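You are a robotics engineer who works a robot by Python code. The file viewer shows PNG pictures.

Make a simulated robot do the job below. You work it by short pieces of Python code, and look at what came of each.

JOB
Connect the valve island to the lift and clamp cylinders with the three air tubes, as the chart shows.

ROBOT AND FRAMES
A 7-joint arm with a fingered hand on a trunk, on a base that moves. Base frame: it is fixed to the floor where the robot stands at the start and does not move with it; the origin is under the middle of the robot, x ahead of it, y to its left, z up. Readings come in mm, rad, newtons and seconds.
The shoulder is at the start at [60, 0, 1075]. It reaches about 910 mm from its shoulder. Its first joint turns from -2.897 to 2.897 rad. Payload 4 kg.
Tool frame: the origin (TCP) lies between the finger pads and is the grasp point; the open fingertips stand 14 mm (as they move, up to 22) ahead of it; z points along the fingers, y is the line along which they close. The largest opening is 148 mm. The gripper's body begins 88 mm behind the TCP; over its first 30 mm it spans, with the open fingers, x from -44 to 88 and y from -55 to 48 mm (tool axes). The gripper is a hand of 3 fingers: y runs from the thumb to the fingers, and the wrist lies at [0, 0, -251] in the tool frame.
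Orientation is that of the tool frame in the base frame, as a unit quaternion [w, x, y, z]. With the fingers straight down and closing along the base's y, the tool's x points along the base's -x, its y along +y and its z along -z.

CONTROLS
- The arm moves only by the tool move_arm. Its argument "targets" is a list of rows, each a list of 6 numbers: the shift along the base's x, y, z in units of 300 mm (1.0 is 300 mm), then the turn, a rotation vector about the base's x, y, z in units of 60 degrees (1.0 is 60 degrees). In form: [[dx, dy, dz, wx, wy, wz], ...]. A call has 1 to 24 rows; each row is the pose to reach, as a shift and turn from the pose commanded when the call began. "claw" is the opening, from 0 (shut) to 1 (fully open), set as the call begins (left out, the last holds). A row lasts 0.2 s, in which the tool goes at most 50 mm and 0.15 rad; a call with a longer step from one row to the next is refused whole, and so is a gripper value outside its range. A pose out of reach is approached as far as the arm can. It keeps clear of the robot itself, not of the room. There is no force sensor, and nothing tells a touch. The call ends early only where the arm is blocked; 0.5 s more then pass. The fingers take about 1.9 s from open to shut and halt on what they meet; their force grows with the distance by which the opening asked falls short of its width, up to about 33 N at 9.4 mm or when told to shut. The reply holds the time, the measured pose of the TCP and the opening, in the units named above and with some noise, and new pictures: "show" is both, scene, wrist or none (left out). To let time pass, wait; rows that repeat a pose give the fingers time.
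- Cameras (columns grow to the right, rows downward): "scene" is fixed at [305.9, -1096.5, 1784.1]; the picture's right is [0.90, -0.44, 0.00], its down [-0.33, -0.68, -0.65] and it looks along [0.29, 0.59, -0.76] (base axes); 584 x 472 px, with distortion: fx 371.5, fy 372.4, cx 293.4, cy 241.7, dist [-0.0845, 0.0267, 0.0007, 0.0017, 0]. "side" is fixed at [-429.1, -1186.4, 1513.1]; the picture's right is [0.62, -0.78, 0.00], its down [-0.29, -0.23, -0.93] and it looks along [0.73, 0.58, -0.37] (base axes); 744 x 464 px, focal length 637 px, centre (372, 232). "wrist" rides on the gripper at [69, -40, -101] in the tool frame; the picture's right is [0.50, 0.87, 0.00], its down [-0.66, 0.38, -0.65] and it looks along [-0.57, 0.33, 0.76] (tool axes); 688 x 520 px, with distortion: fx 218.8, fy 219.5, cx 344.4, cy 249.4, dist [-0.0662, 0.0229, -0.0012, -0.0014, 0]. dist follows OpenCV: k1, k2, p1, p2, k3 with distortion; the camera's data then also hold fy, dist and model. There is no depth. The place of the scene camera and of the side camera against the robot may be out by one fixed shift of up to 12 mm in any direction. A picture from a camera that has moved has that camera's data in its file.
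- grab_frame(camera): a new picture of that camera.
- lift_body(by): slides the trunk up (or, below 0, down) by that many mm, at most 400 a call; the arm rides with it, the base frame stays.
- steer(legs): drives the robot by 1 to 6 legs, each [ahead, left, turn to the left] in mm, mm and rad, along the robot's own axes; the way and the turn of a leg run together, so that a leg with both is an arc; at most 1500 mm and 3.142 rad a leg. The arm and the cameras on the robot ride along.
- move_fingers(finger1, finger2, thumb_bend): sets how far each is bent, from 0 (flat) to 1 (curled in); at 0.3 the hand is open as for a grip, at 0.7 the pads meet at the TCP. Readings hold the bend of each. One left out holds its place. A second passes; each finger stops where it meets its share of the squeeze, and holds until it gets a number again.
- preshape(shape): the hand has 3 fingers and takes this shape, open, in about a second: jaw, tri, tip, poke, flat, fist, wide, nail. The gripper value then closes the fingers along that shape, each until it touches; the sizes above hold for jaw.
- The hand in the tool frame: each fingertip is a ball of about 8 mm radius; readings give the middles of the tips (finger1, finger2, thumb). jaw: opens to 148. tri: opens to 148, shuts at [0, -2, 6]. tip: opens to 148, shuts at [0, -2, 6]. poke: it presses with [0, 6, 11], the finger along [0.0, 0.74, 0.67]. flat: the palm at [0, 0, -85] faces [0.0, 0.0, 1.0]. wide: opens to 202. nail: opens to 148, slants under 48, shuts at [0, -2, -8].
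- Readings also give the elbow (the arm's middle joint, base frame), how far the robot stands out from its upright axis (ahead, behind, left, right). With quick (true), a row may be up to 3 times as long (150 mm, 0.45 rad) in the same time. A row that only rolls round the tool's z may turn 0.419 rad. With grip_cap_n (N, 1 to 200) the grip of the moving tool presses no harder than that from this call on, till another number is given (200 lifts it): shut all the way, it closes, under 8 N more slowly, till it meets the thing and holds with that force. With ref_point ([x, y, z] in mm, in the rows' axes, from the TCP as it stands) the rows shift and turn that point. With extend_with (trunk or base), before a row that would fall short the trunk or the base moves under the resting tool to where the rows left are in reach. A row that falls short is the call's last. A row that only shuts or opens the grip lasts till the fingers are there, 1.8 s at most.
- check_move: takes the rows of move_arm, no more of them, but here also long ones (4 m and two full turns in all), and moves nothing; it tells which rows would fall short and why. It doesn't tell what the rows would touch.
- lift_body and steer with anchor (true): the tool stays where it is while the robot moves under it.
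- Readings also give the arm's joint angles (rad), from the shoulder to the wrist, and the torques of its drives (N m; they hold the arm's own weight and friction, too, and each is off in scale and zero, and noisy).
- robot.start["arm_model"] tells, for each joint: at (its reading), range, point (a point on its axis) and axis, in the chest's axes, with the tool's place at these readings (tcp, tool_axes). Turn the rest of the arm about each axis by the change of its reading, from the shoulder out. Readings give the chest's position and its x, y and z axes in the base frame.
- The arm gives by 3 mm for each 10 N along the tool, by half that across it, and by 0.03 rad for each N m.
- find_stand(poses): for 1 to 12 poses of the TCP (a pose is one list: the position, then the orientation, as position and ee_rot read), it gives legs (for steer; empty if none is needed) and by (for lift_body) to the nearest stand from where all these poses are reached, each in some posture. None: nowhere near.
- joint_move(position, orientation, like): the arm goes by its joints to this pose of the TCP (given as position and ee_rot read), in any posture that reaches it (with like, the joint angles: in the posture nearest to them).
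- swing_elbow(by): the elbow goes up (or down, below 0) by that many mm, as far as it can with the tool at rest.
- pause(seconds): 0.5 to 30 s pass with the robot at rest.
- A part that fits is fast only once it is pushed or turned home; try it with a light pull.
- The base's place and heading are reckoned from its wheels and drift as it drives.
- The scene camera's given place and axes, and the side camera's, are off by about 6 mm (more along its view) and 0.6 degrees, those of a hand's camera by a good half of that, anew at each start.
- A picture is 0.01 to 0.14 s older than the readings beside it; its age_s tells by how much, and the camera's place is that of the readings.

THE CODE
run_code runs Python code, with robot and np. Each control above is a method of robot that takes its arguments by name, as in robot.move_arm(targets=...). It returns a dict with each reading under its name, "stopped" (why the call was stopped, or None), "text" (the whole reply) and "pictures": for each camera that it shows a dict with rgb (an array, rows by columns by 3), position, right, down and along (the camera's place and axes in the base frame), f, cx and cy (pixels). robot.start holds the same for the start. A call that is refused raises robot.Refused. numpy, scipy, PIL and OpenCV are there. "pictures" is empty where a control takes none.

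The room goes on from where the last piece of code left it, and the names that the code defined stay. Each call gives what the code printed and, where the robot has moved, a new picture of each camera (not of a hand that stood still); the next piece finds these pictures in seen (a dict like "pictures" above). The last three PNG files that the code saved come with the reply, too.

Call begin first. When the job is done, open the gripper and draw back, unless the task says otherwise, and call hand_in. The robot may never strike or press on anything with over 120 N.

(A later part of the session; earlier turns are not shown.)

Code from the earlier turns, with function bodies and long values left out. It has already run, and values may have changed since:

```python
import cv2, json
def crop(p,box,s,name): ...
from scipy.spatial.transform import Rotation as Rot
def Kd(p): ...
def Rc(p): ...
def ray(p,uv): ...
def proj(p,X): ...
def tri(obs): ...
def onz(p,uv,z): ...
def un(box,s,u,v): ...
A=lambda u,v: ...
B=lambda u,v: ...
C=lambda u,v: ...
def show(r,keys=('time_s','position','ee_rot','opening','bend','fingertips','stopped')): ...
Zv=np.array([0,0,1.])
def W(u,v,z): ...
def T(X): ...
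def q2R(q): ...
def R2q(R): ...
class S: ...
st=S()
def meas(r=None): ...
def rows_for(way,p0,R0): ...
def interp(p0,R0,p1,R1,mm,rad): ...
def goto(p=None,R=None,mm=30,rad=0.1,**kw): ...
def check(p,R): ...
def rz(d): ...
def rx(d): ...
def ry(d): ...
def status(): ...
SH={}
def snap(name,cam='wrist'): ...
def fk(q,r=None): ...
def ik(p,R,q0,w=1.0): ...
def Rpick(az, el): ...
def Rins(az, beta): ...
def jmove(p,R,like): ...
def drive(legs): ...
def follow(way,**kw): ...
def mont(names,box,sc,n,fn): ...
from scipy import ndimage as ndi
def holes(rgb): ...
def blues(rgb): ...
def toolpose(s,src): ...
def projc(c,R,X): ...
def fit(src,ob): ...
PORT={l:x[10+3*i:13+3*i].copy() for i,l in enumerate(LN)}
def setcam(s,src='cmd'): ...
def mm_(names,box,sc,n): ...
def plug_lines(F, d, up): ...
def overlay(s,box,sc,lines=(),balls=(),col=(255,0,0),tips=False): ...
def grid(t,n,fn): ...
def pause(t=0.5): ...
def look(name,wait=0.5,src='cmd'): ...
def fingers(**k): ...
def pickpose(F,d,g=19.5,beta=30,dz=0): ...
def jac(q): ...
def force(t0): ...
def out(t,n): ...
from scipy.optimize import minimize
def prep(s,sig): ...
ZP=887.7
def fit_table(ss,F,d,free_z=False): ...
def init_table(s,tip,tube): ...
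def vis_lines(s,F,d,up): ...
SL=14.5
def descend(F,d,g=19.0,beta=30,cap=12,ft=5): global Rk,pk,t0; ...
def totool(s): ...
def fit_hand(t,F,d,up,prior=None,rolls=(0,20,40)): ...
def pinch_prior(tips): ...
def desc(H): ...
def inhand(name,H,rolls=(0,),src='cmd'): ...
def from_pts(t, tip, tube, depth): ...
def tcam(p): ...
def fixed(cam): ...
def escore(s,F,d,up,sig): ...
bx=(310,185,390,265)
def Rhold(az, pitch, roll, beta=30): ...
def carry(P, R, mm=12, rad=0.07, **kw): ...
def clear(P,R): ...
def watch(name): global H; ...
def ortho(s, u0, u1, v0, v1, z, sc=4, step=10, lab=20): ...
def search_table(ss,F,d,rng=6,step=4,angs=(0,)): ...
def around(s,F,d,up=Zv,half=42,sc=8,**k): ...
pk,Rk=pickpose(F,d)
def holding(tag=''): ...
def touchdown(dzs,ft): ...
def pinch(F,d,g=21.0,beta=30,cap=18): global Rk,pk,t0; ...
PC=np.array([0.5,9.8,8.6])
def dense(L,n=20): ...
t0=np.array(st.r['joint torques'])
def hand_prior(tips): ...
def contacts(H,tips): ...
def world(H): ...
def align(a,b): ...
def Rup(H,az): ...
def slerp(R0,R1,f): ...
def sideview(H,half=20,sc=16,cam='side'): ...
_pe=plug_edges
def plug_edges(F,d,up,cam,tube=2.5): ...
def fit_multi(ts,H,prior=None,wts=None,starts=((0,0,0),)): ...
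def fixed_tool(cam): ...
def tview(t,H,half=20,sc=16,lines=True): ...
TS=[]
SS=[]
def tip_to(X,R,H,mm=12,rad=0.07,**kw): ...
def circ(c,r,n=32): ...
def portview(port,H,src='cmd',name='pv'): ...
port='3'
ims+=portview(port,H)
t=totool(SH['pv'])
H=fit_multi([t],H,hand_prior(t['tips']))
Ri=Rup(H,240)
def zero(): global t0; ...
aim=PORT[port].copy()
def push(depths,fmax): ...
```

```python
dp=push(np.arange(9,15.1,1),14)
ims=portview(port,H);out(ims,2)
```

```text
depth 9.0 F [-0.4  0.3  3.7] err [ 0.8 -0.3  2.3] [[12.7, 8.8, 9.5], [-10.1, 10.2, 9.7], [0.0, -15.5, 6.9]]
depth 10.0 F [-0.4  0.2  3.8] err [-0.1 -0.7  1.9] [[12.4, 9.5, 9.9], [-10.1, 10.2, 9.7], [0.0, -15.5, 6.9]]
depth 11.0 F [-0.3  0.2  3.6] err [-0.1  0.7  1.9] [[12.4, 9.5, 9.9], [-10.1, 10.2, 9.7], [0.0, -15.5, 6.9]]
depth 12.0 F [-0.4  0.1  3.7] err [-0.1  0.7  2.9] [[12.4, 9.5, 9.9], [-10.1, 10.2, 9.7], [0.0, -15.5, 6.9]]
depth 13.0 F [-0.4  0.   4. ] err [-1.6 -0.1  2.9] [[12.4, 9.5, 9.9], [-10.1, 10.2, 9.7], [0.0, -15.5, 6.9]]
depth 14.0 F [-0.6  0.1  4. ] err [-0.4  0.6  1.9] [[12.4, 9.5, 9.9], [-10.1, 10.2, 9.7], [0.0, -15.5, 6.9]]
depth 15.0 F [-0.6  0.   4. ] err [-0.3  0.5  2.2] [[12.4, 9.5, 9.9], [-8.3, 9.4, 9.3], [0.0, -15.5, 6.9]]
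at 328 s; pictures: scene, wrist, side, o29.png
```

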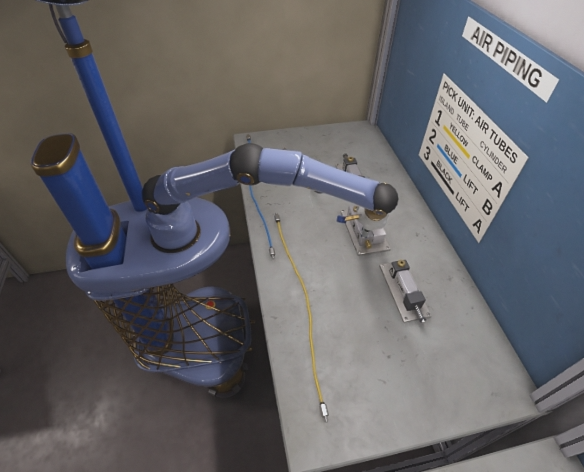

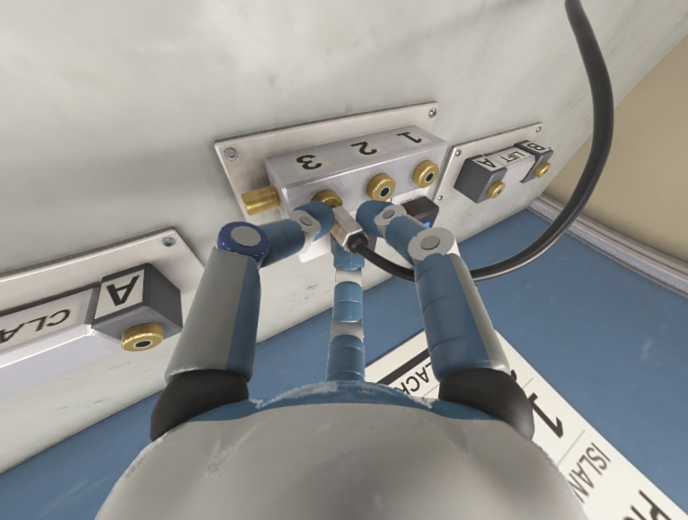

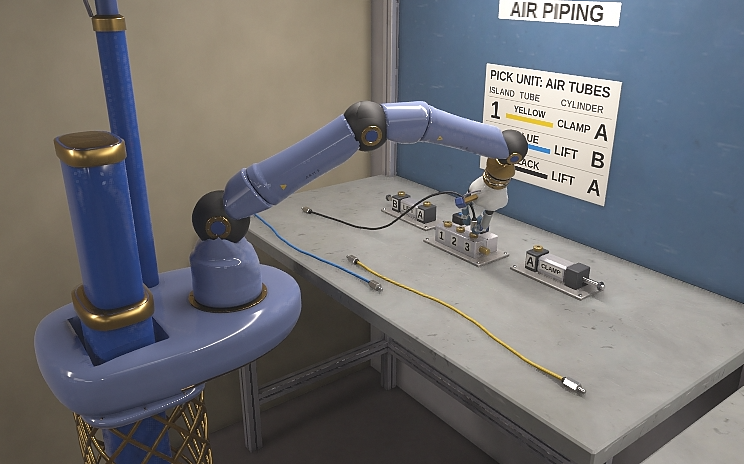

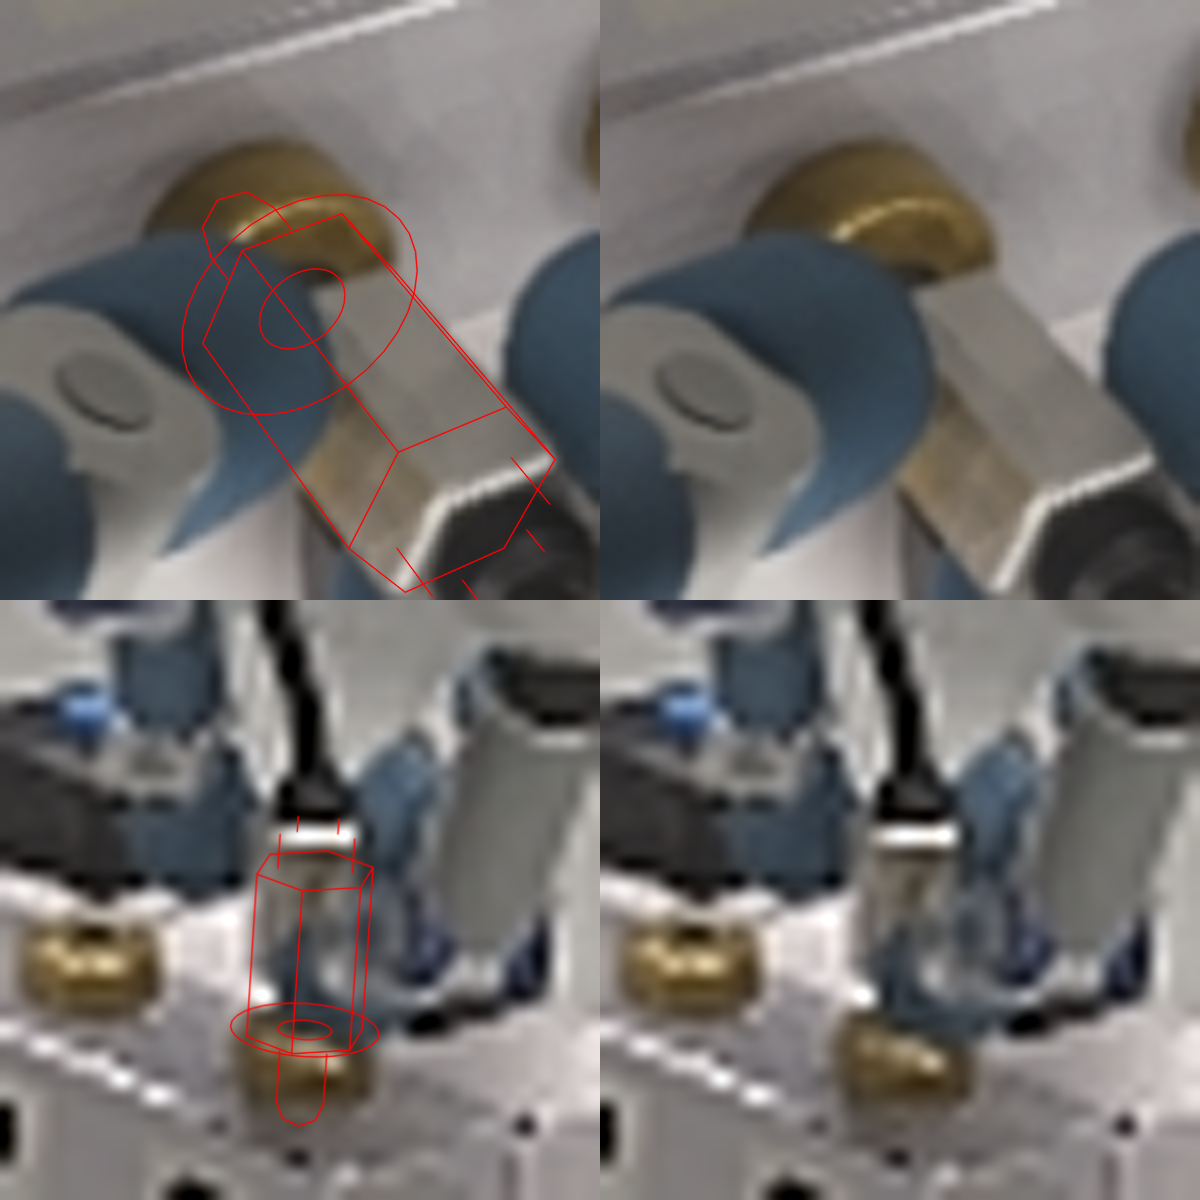

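```python
def plug_at(port,ss,z0=6,free=True,up0=None):
    # pose of a plug that stands in a port: height of its face, roll and tilt
    c=PORT[port];best=None
    def un_(x):
        d=np.array([x[2]/25,x[3]/25,-1]);d/=np.linalg.norm(d);a=x[1]/9
        return c+[x[4],x[5],0]-d*x[0],d,np.array([np.cos(a),np.sin(a),0])
    for z in z0 if np.iterable(z0) else [z0]:
      for a in np.radians([0,15,30,45]):
        x=np.array([z,a*9,0,0,0,0.])
        for sig in(1.3,0.7):
            f=lambda x:-sum(escore(s,*un_(x),sig) for s in ss)/len(ss)+0.6*(x[4]**2+x[5]**2)+0.03*(x[2]**2+x[3]**2)
            o=minimize(f,x,method='Nelder-Mead',options=dict(initial_simplex=np.vstack([x,x+np.eye(6)*sig*.6]),xatol=.05,fatol=3e-3));x=o.x
        if best is None or o.fun<best[0]: best=(o.fun,x)
    x=best[1];print('port',port,'score',round(-best[0],1),'gap',x[0].round(1),'tilt deg',np.degrees(x[2:4]/25).round(1),'off',x[4:].round(1),'roll',np.degrees(x[1]/9).round(0)%60);return un_(x)
s=look('pv',src='tcp');Wp=plug_at(port,[s],8)
goto(grip_cap_n=200)
fingers(finger1=0.72,finger2=0.72,thumb_bend=0.72);pause(1);print(force(t0).round(1),st.r['fingertips'])
s2=look('pv',src='tcp');Wp2=plug_at(port,[s2],8)
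out([around(s,*Wp),around(s2,*Wp2)],2)
```

```text
port 3 score 9.1 gap 10.1 tilt deg [2.6 0.3] off [-0.2  0.3] roll 3.0
tips [[10.6, -0.5, 6.2], [-10.1, 4.4, 6.8], [0.1, 4.8, -1.2]] [0.69, 0.67, 0.82]
[ 0.1 -0.   0.5] [[11.1, -0.9, 6.0], [-11.3, 4.3, 7.1], [0.1, 4.8, -1.2]]
port 3 score 5.8 gap 6.6 tilt deg [1.9 0.6] off [-0.1  0.1] roll 50.0
at 332 s; pictures: scene, wrist, side, o30.png
```

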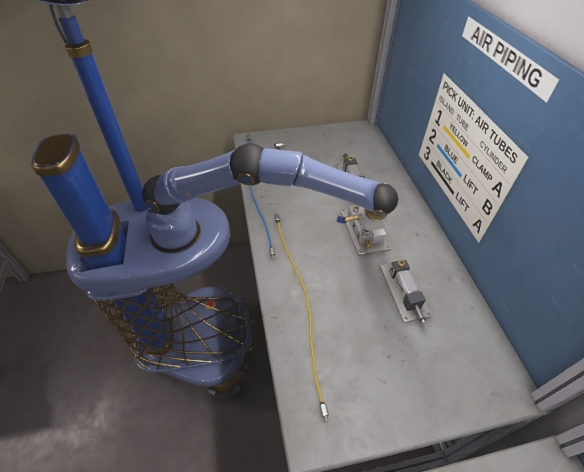

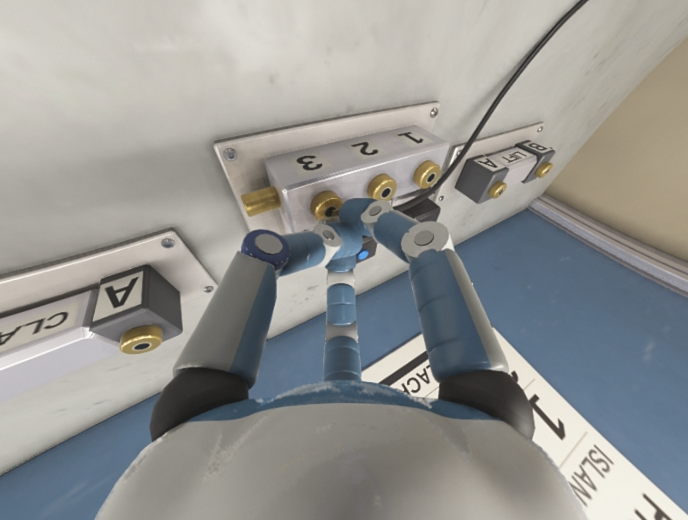

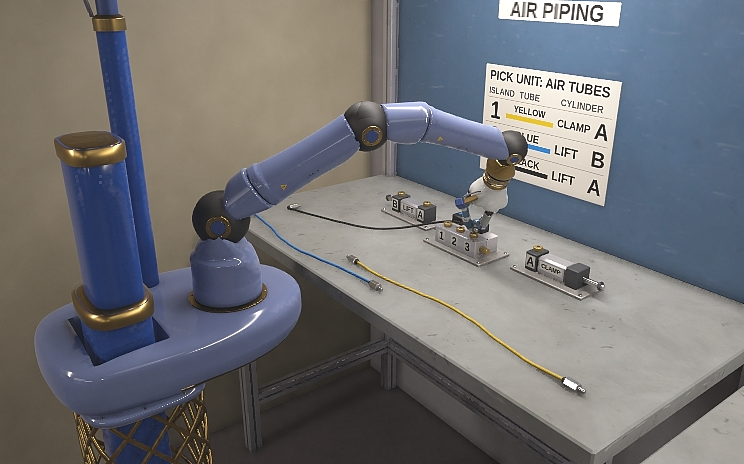

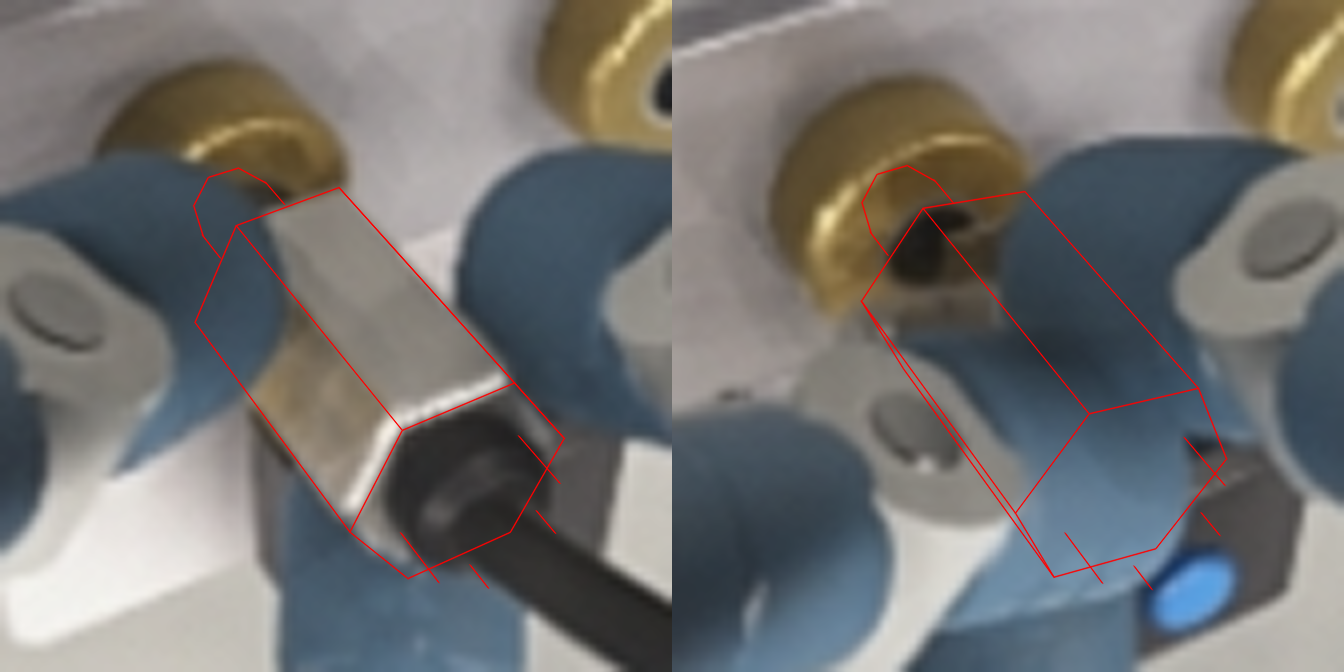

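```python
goto(st.p+[0,0,6],mm=3); print(force(t0).round(1),st.r['fingertips'])
goto(st.p+[0,0,14],mm=5,claw=0.2); pause(0.5)
goto(st.p+[-10,-5,25],mm=10,claw=0.5); s=look('u0',1)
sd=fixed('side')
out([overlay(s,(240,100,480,280),4),overlay(sd,(410,190,506,262),10)],2)
```

```text
[ 0.1 -0.   0.3] [[11.1, -0.9, 6.0], [-11.3, 4.3, 7.1], [0.1, 4.8, -1.2]]
at 336 s; pictures: scene, wrist, side, o31.png
```

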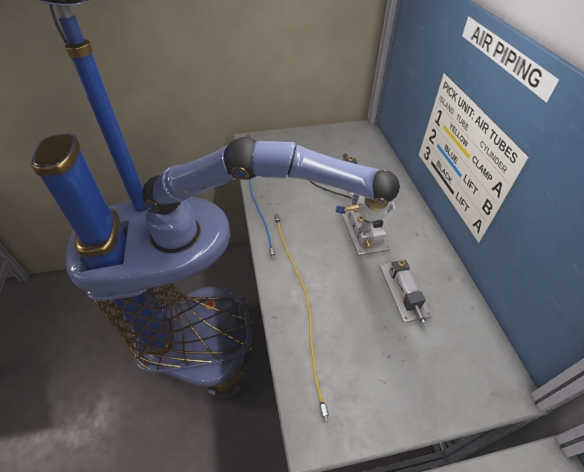

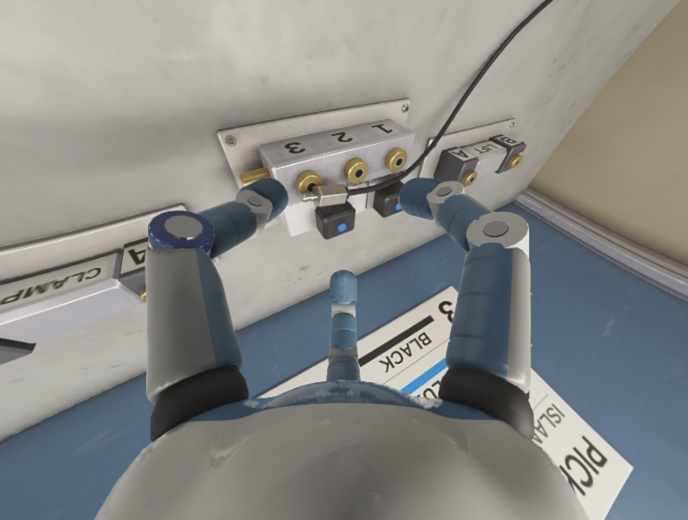

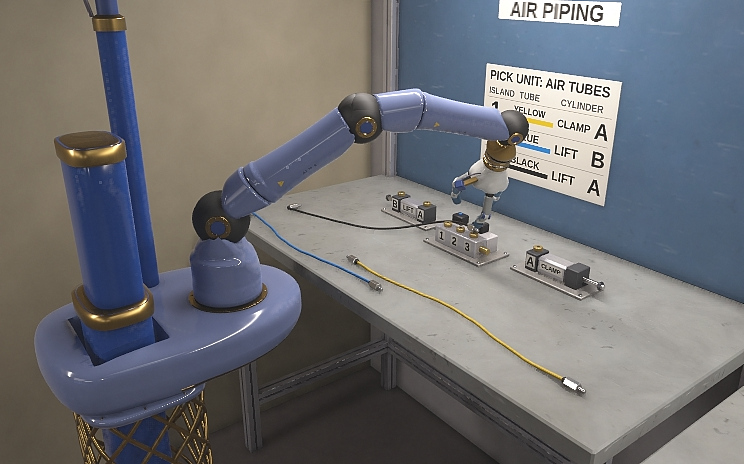

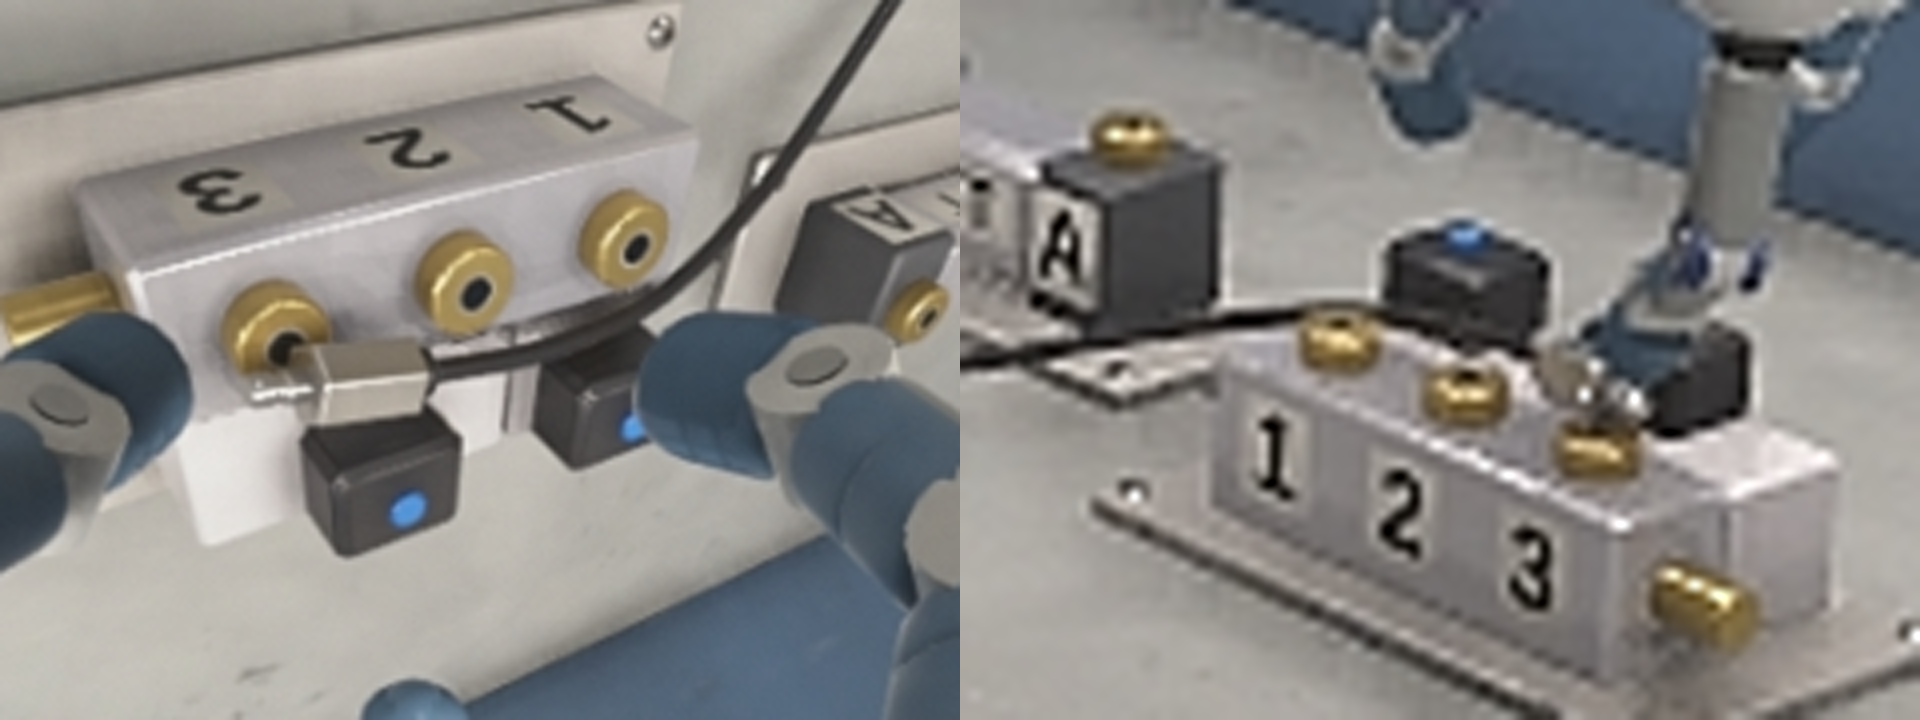

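```python
def tubemask(rgb,col):
    f=rgb.astype(float);lum=f.mean(2)
    if col=='black':
        bg=ndi.grey_closing(lum,size=(15,15)); return np.clip((bg-lum)/np.maximum(bg,30)*1.6,0,1)*(np.abs(f[...,2]-f[...,0])<25)
    if col=='blue': return np.clip((f[...,2]-f[...,0]-40)/60,0,1)*(f[...,2]>130)
    if col=='yellow': return np.clip(((f[...,0]+f[...,1])/2-f[...,2]-45)/50,0,1)
goto((935,-90,1010),Rins(200,10),mm=25);s1=look('u1');sd=fixed('side');sn=fixed('scene')
out([overlay(s1,(150,0,540,300),2.4),overlay(SH['u0'],(280,0,670,300),2.4)],2)
out([overlay(sd,(280,170,500,270),8)],1)
```

```text
at 339 s; pictures: scene, wrist, side, o32.png, o33.png
```

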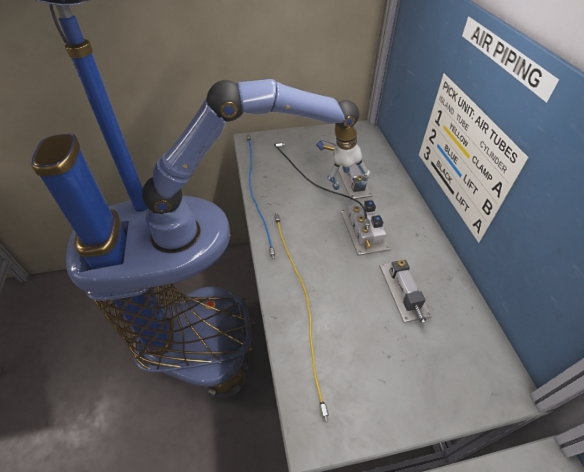

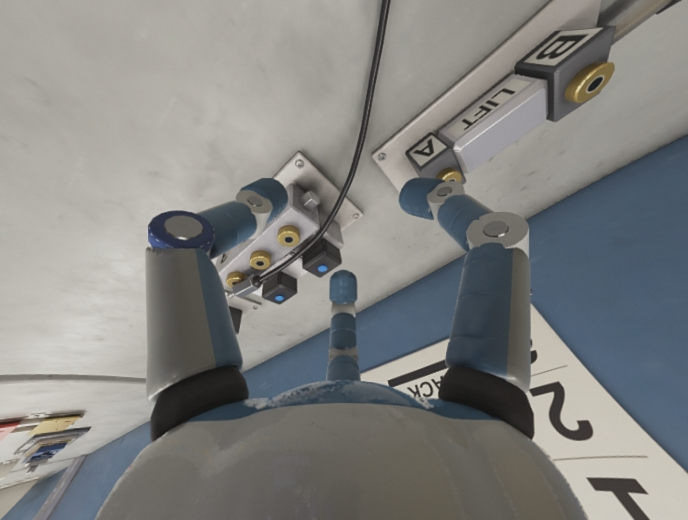

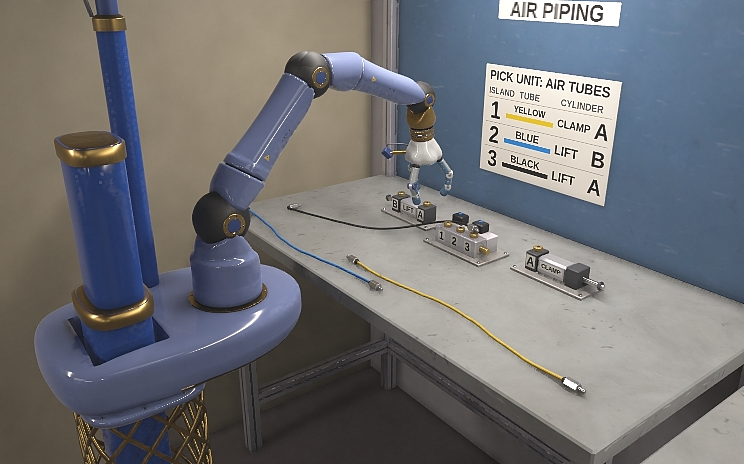

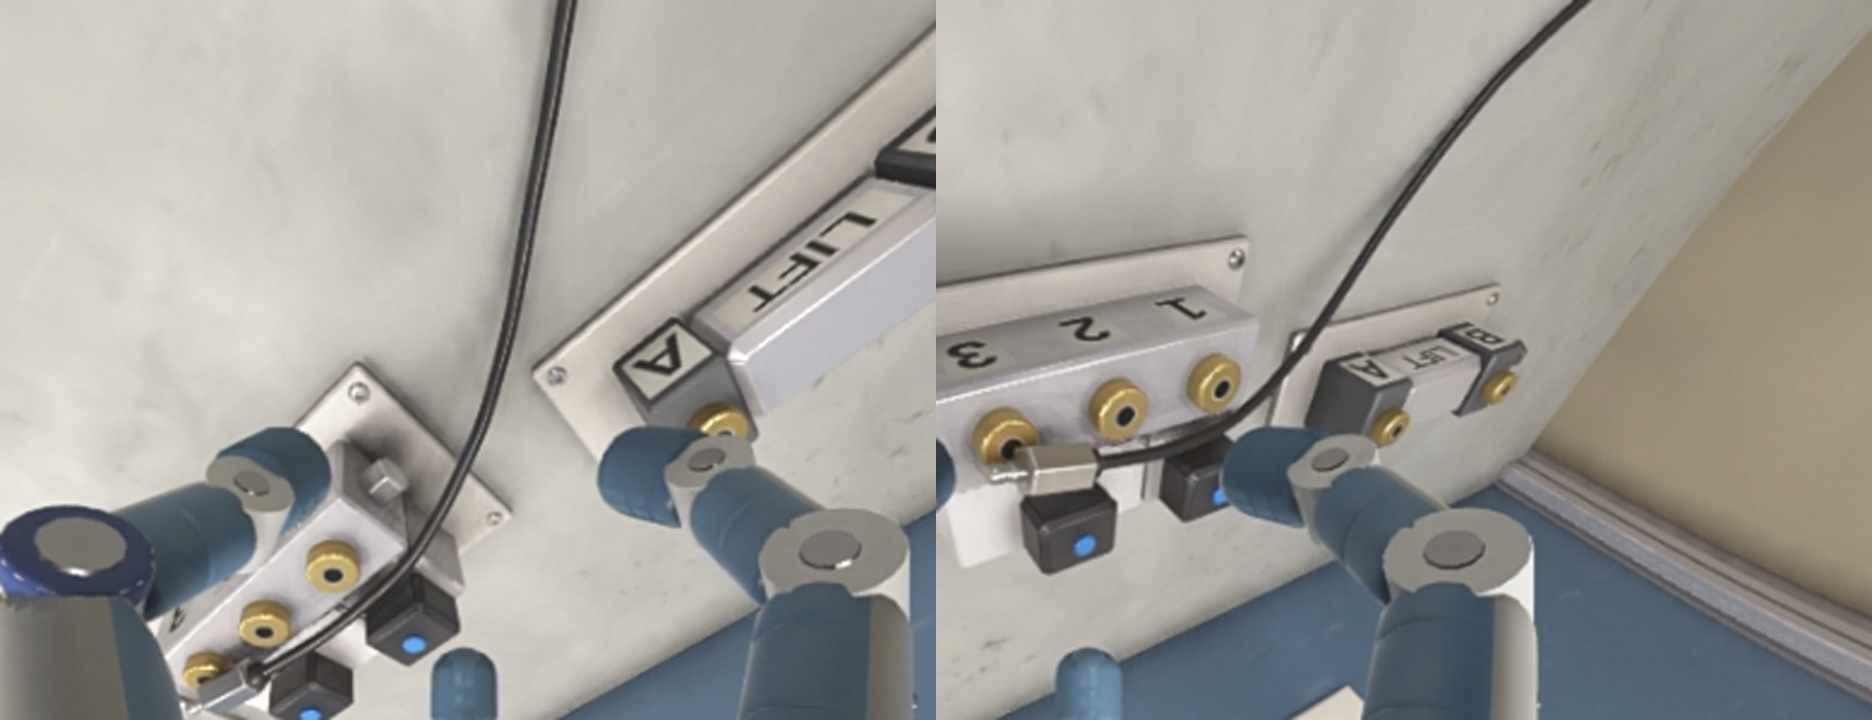

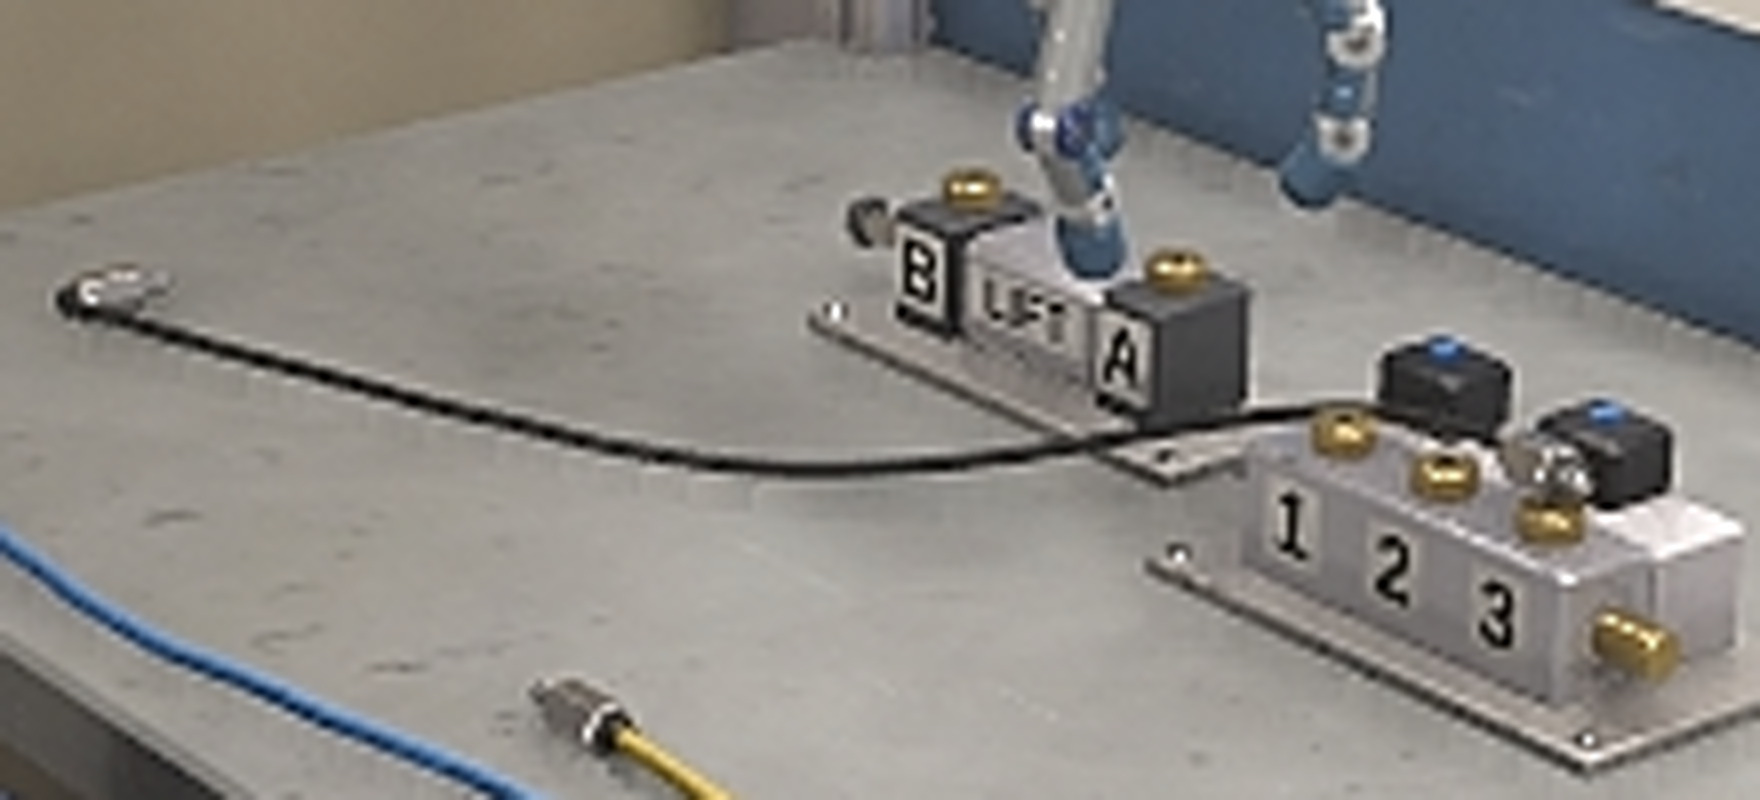

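```python
def curve3d(sa,pa,sb,pb):
    pb=dense(np.array(pb,float),25);rb=[ray(sb,uv) for uv in pb];res=[]
    for uv in pa:
        o,v=ray(sa,uv);best=None
        for o2,v2 in rb:
            t_=np.linalg.lstsq(np.c_[v,-v2],o2-o,rcond=None)[0];e=np.linalg.norm(o+v*t_[0]-o2-v2*t_[1])
            if t_[0]>0 and (best is None or e<best[0]): best=(e,o+v*t_[0])
        res.append(best[1]);print(best[1].round(1),round(best[0],1))
    return np.array(res)
pa=[un((150,0),2.4,*a) for a in[(410,558),(440,510),(470,452),(495,385),(515,300),(535,190)]]
pb=[un((280,170),8,*a) for a in[(1400,415),(1350,408),(1280,412),(1180,428),(1080,445),(960,462),(820,471),(700,464),(500,424)]]
Cv=curve3d(s1,pa,sd,pb)
pb=[un((280,0),2.4,a-936,b) for a,b in[(1150,456),(1200,438),(1250,403),(1295,355),(1335,300),(1380,232),(1440,148),(1500,80),(1580,3)]]
Cv2=curve3d(s1,pa,SH['u0'],pb)
```

```text
[ 973.  -137.   936.2] 0.1
[ 968.  -114.5  929.2] 0.4
[961.1 -91.  920.3] 0.0
[950.5 -68.  911.5] 0.0
[934.4 -44.5 902.9] 0.5
[914.3 -19.3 894.8] 0.2
[ 976.5 -139.8  931.1] 0.1
[ 970.3 -115.9  925.7] 0.1
[962.5 -91.6 917.8] 0.0
[951.8 -68.4 908.6] 0.1
[935.4 -44.5 900.4] 0.4
[914.8 -19.  892.8] 0.0
at 339 s; pictures: none, as the robot has not moved
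```

```python
xt=np.array([-0.36,0.88,-0.25]);xt/=np.linalg.norm(xt);yt=np.cross(xt,Zv);yt/=np.linalg.norm(yt);Rg=np.c_[xt,yt,np.cross(xt,yt)];print(Rg.round(2))
G=np.array([962,-91,919.])-Rg@np.array([0,0,2.5])
goto(G-Rg[:,2]*60,Rg,claw=0.27,grip_cap_n=10);goto(G,Rg,mm=10);s=look('u2')
goto(claw=0.0);pause(1);print(st.r['fingertips'],st.r['opening']);s2=look('u3')
goto(G+[0,-10,40],Rg,mm=8);s3=look('u4')
out([overlay(x_,(260,150,430,320),3.6) for x_ in(s,s2,s3)],3)
```

```text
[[-0.37  0.93  0.1 ]
 [ 0.9   0.38 -0.24]
 [-0.25 -0.   -0.97]]
[[8.8, 6.3, 7.7], [-9.3, 7.2, 7.0], [-1.3, -9.3, 6.9]] 0.0
at 348 s; pictures: scene, wrist, side, o34.png
```

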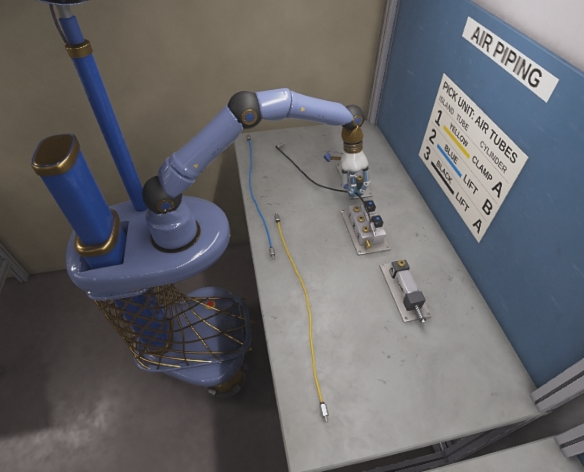

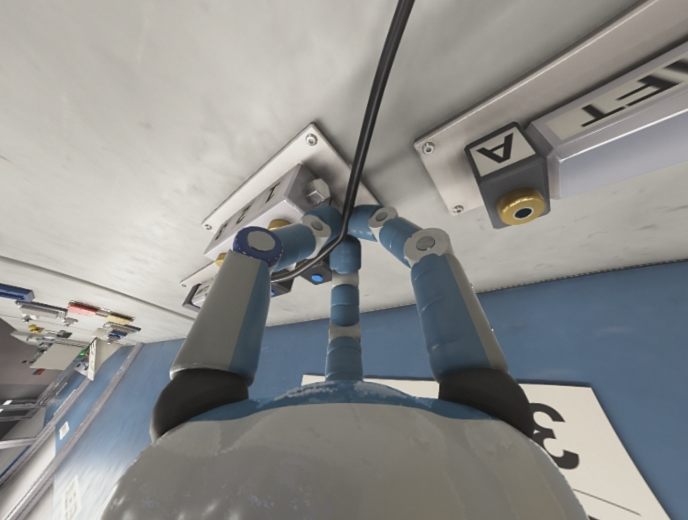

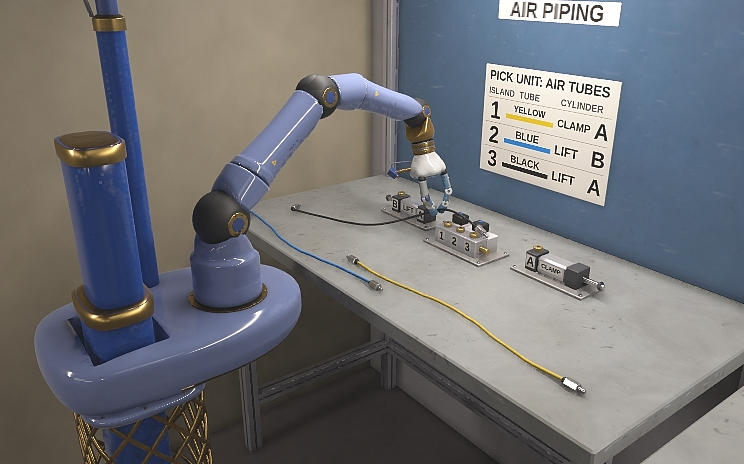

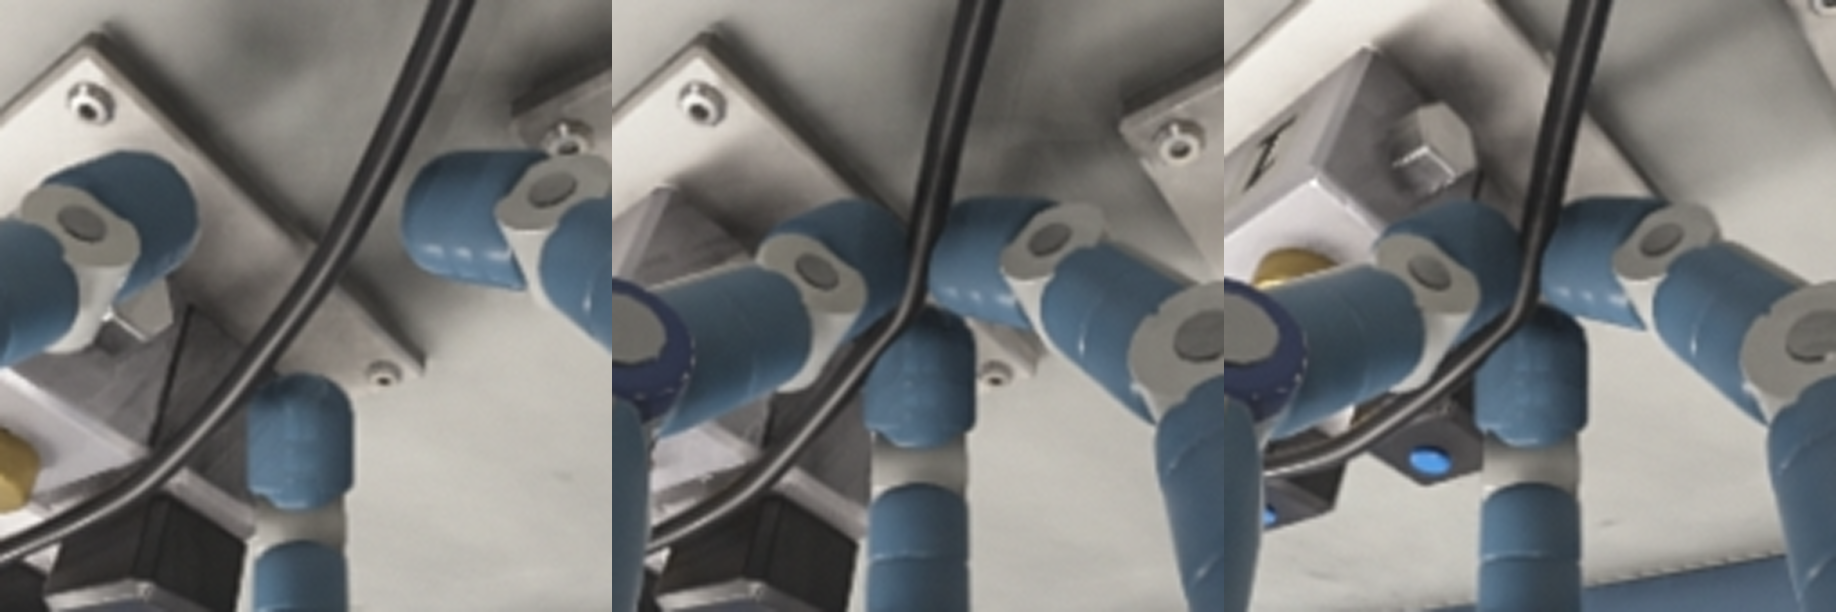

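```python
goto(G+[-5,-10,130],Rg,mm=12); sd1=fixed('side')
goto((825,-50,1030),Rins(185,0),mm=15); goto((825,-70,960),mm=12); goto((825,-55,900),mm=10); sd2=fixed('side')
out([overlay(x_,(340,150,520,290),5) for x_ in(sd1,sd2)],2)
```

```text
at 357 s; pictures: scene, wrist, side, o35.png
```

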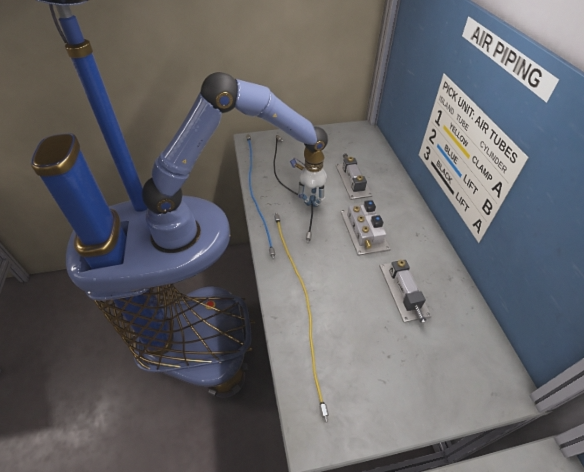

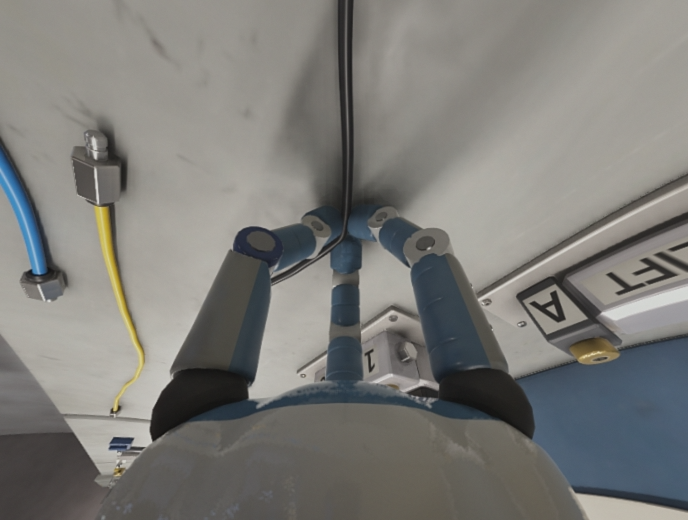

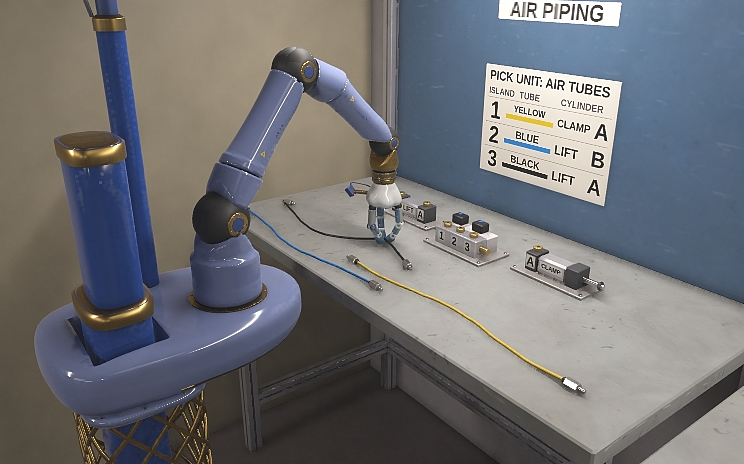

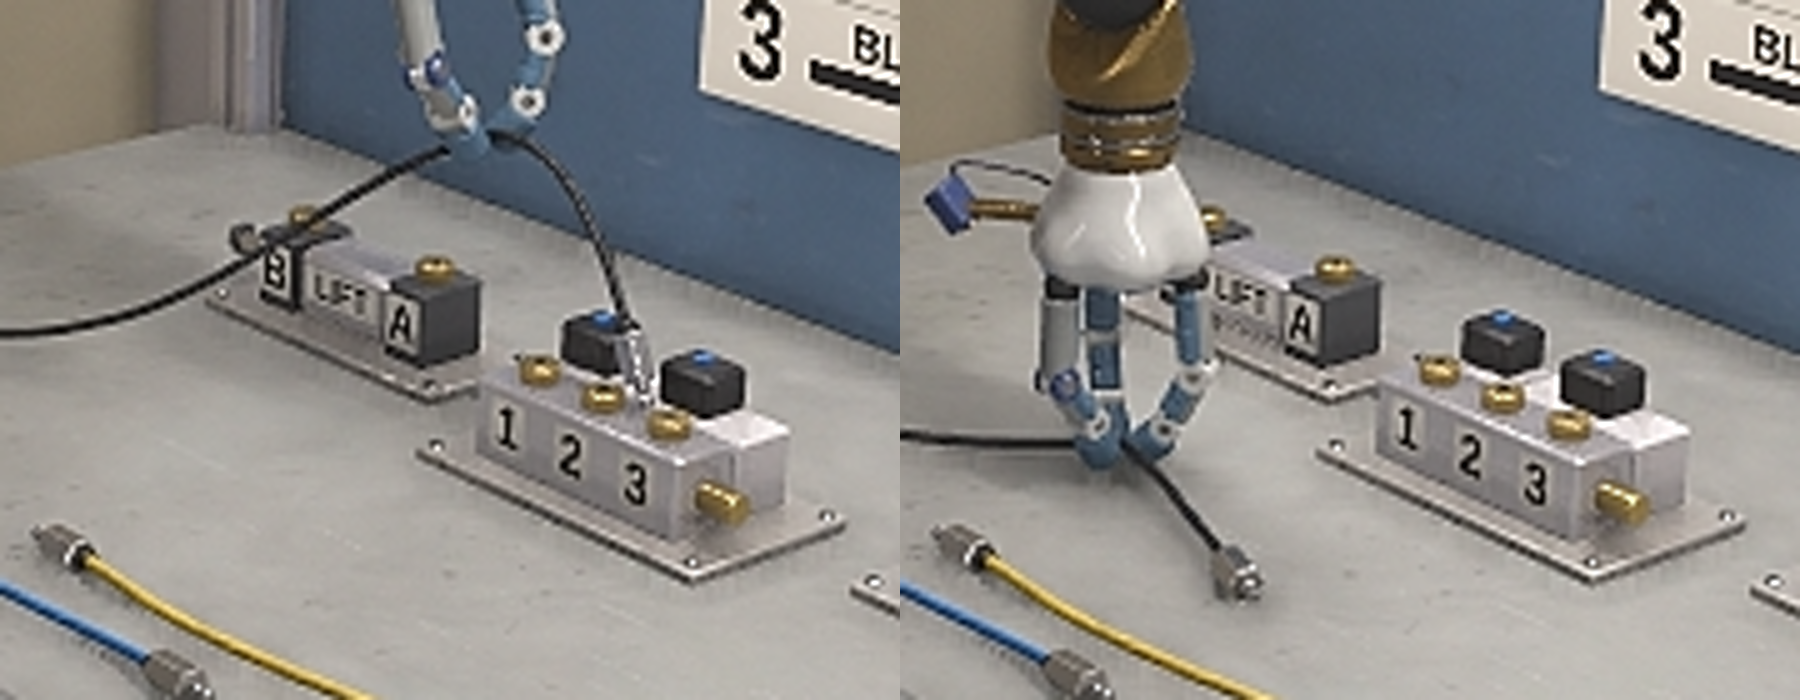

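```python
goto((825,-55,897),mm=5);goto(claw=0.3);pause(1);goto((825,-70,960),mm=15)
def guess(cam,uv_tip,uv_tube):
    s=fixed(cam);a=onz(s,uv_tip,ZP);b=onz(s,uv_tube,ZP);d=(a-b)/np.linalg.norm(a-b);return a-d*11,d
goto((790,-190,950),Rpick(-95,65),claw=0.5,rad=0.12);s=look('v0')
out([ortho(s,720,880,-280,-100,ZP,sc=5)],1)
```

```text
at 364 s; pictures: scene, wrist, side, o36.png
```

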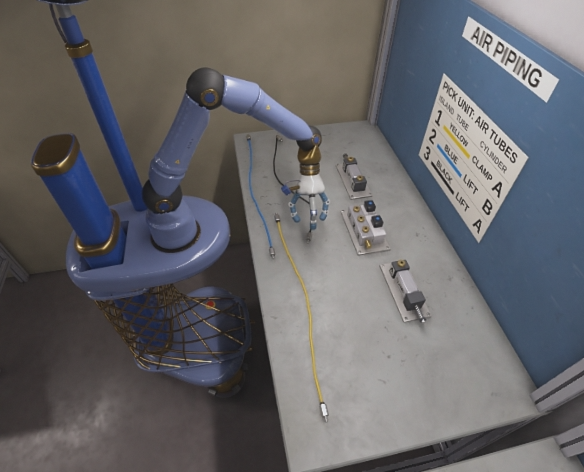

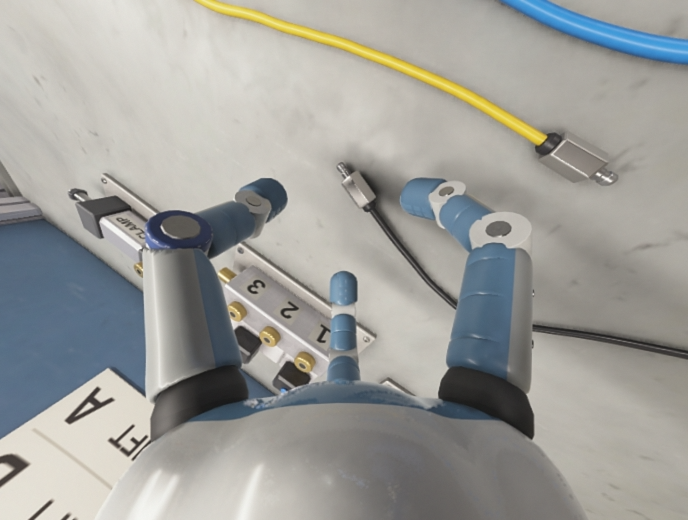

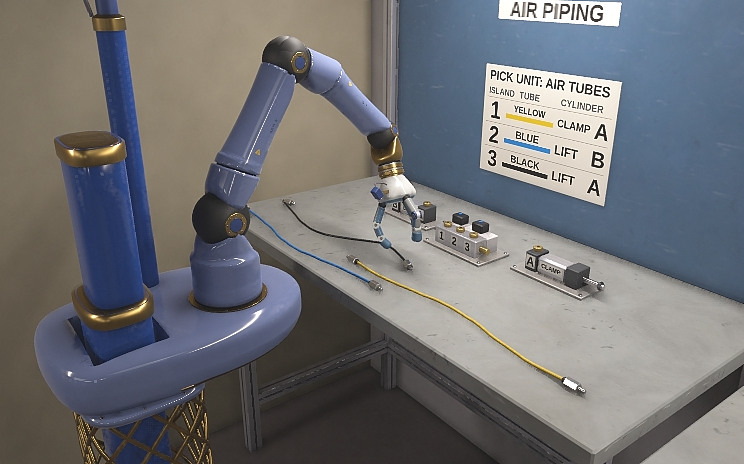

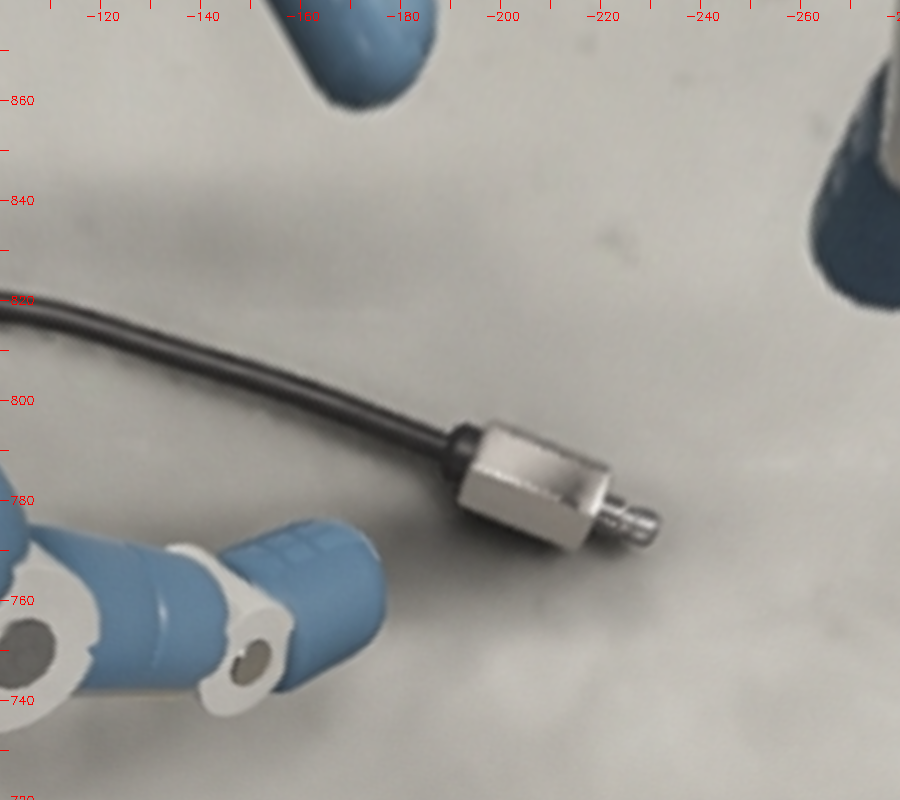

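```python
def dirv(az): return np.array([np.cos(np.radians(az)),np.sin(np.radians(az)),0])
def azim(d): return float(np.degrees(np.arctan2(d[1],d[0])))
H0=(np.array([0,-0.5,27.]),np.array([0,-.5,.866]),np.array([0,-1.,0]))
def watch(name,prior=None):
    global H
    s=look(name);t=totool(s);tp=t['tips']
    if prior is None:
        m=(tp[0]+tp[1])/2
        prior=lambda F,d,up:0.1*(np.linalg.norm(np.cross(tp[0]-F,d))-np.linalg.norm(np.cross(tp[1]-F,d)))**2+0.02*np.linalg.norm(np.cross(m-F,d))**2
    elif prior=='3': prior=hand_prior(tp)
    H=fit_hand(t,*H,prior=prior,rolls=(0,))
    print(name,'score',round(escore(t,*H,0.8),1),desc(H),contacts(H,tp),tp.tolist());return overlay(t,bx,7,vis_lines(t,*H))
def pick(s0,F,d,g=20.5):
    global H,PC
    F,d=search_table([s0],F,d,rng=4,angs=(-6,0,6))
    p,R=pickpose(F,d);goto(p+[0,0,45],R,mm=25,claw=0.35);goto(p+[0,0,18],R,mm=12);s=look('q1')
    F,d=search_table([s0,s],F,d,rng=2);ims=[around(s,F,d,half=40,sc=7)]
    pinch(F,d,g)
    goto(pk+[0,0,11],Rk,mm=4);H=H0;ims.append(watch('r0'));holding()
    tp=np.array(st.r['fingertips']);PC=(tp[0]+tp[1])/2
    return ims
ims=pick(s,np.array([778.5,-218,ZP]),dirv(-111));out(ims,2)
```

```text
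score 11.2 [ 778.8 -218.9  887.7] az -110.4
score 10.9 [ 778.6 -218.9  887.7] az -111.2
3.5 [-0.2 -0.1 -0.1]; 2.8 [-0.1  0.   0. ]; 2.1 [-0.   0.3  0.3]; 1.4 [-0.4 -0.   2.2]; 
tips [[20.2, 11.5, 5.9], [-21.7, 10.4, 4.5], [-0.5, -23.9, 5.7]] [0.62, 0.62, 0.61]
0.7 [-0.4  0.3  1.1]; 0.1 [-0.7  0.4  4.8]; 
tips [[14.5, 5.3, 8.7], [-15.7, 7.4, 8.9], [-0.2, -24.2, 5.2]] [0.64, 0.64, 0.61]
[-0.2 -0.  -0.3]
 pinch 30.3 [[14.5, 5.3, 8.7], [-15.7, 7.4, 8.9], [-0.2, -24.2, 5.2]]
r0 score 9.7 F [-1.3 -3.6 28.8] d [-0.03  -0.474  0.88 ] beta 28.3 side -1.7 tip [ -1.7 -10.5  41.5] [(15.2, -22.3), (15.1, -22.3), (29.3, -11.0)] [[14.5, 5.3, 8.7], [-15.7, 7.4, 8.9], [-0.2, -24.2, 5.2]]
 pinch 30.3 [[14.5, 5.3, 8.7], [-15.7, 7.4, 8.9], [-0.2, -24.2, 5.2]]
at 381 s; pictures: scene, wrist, side, o37.png
```

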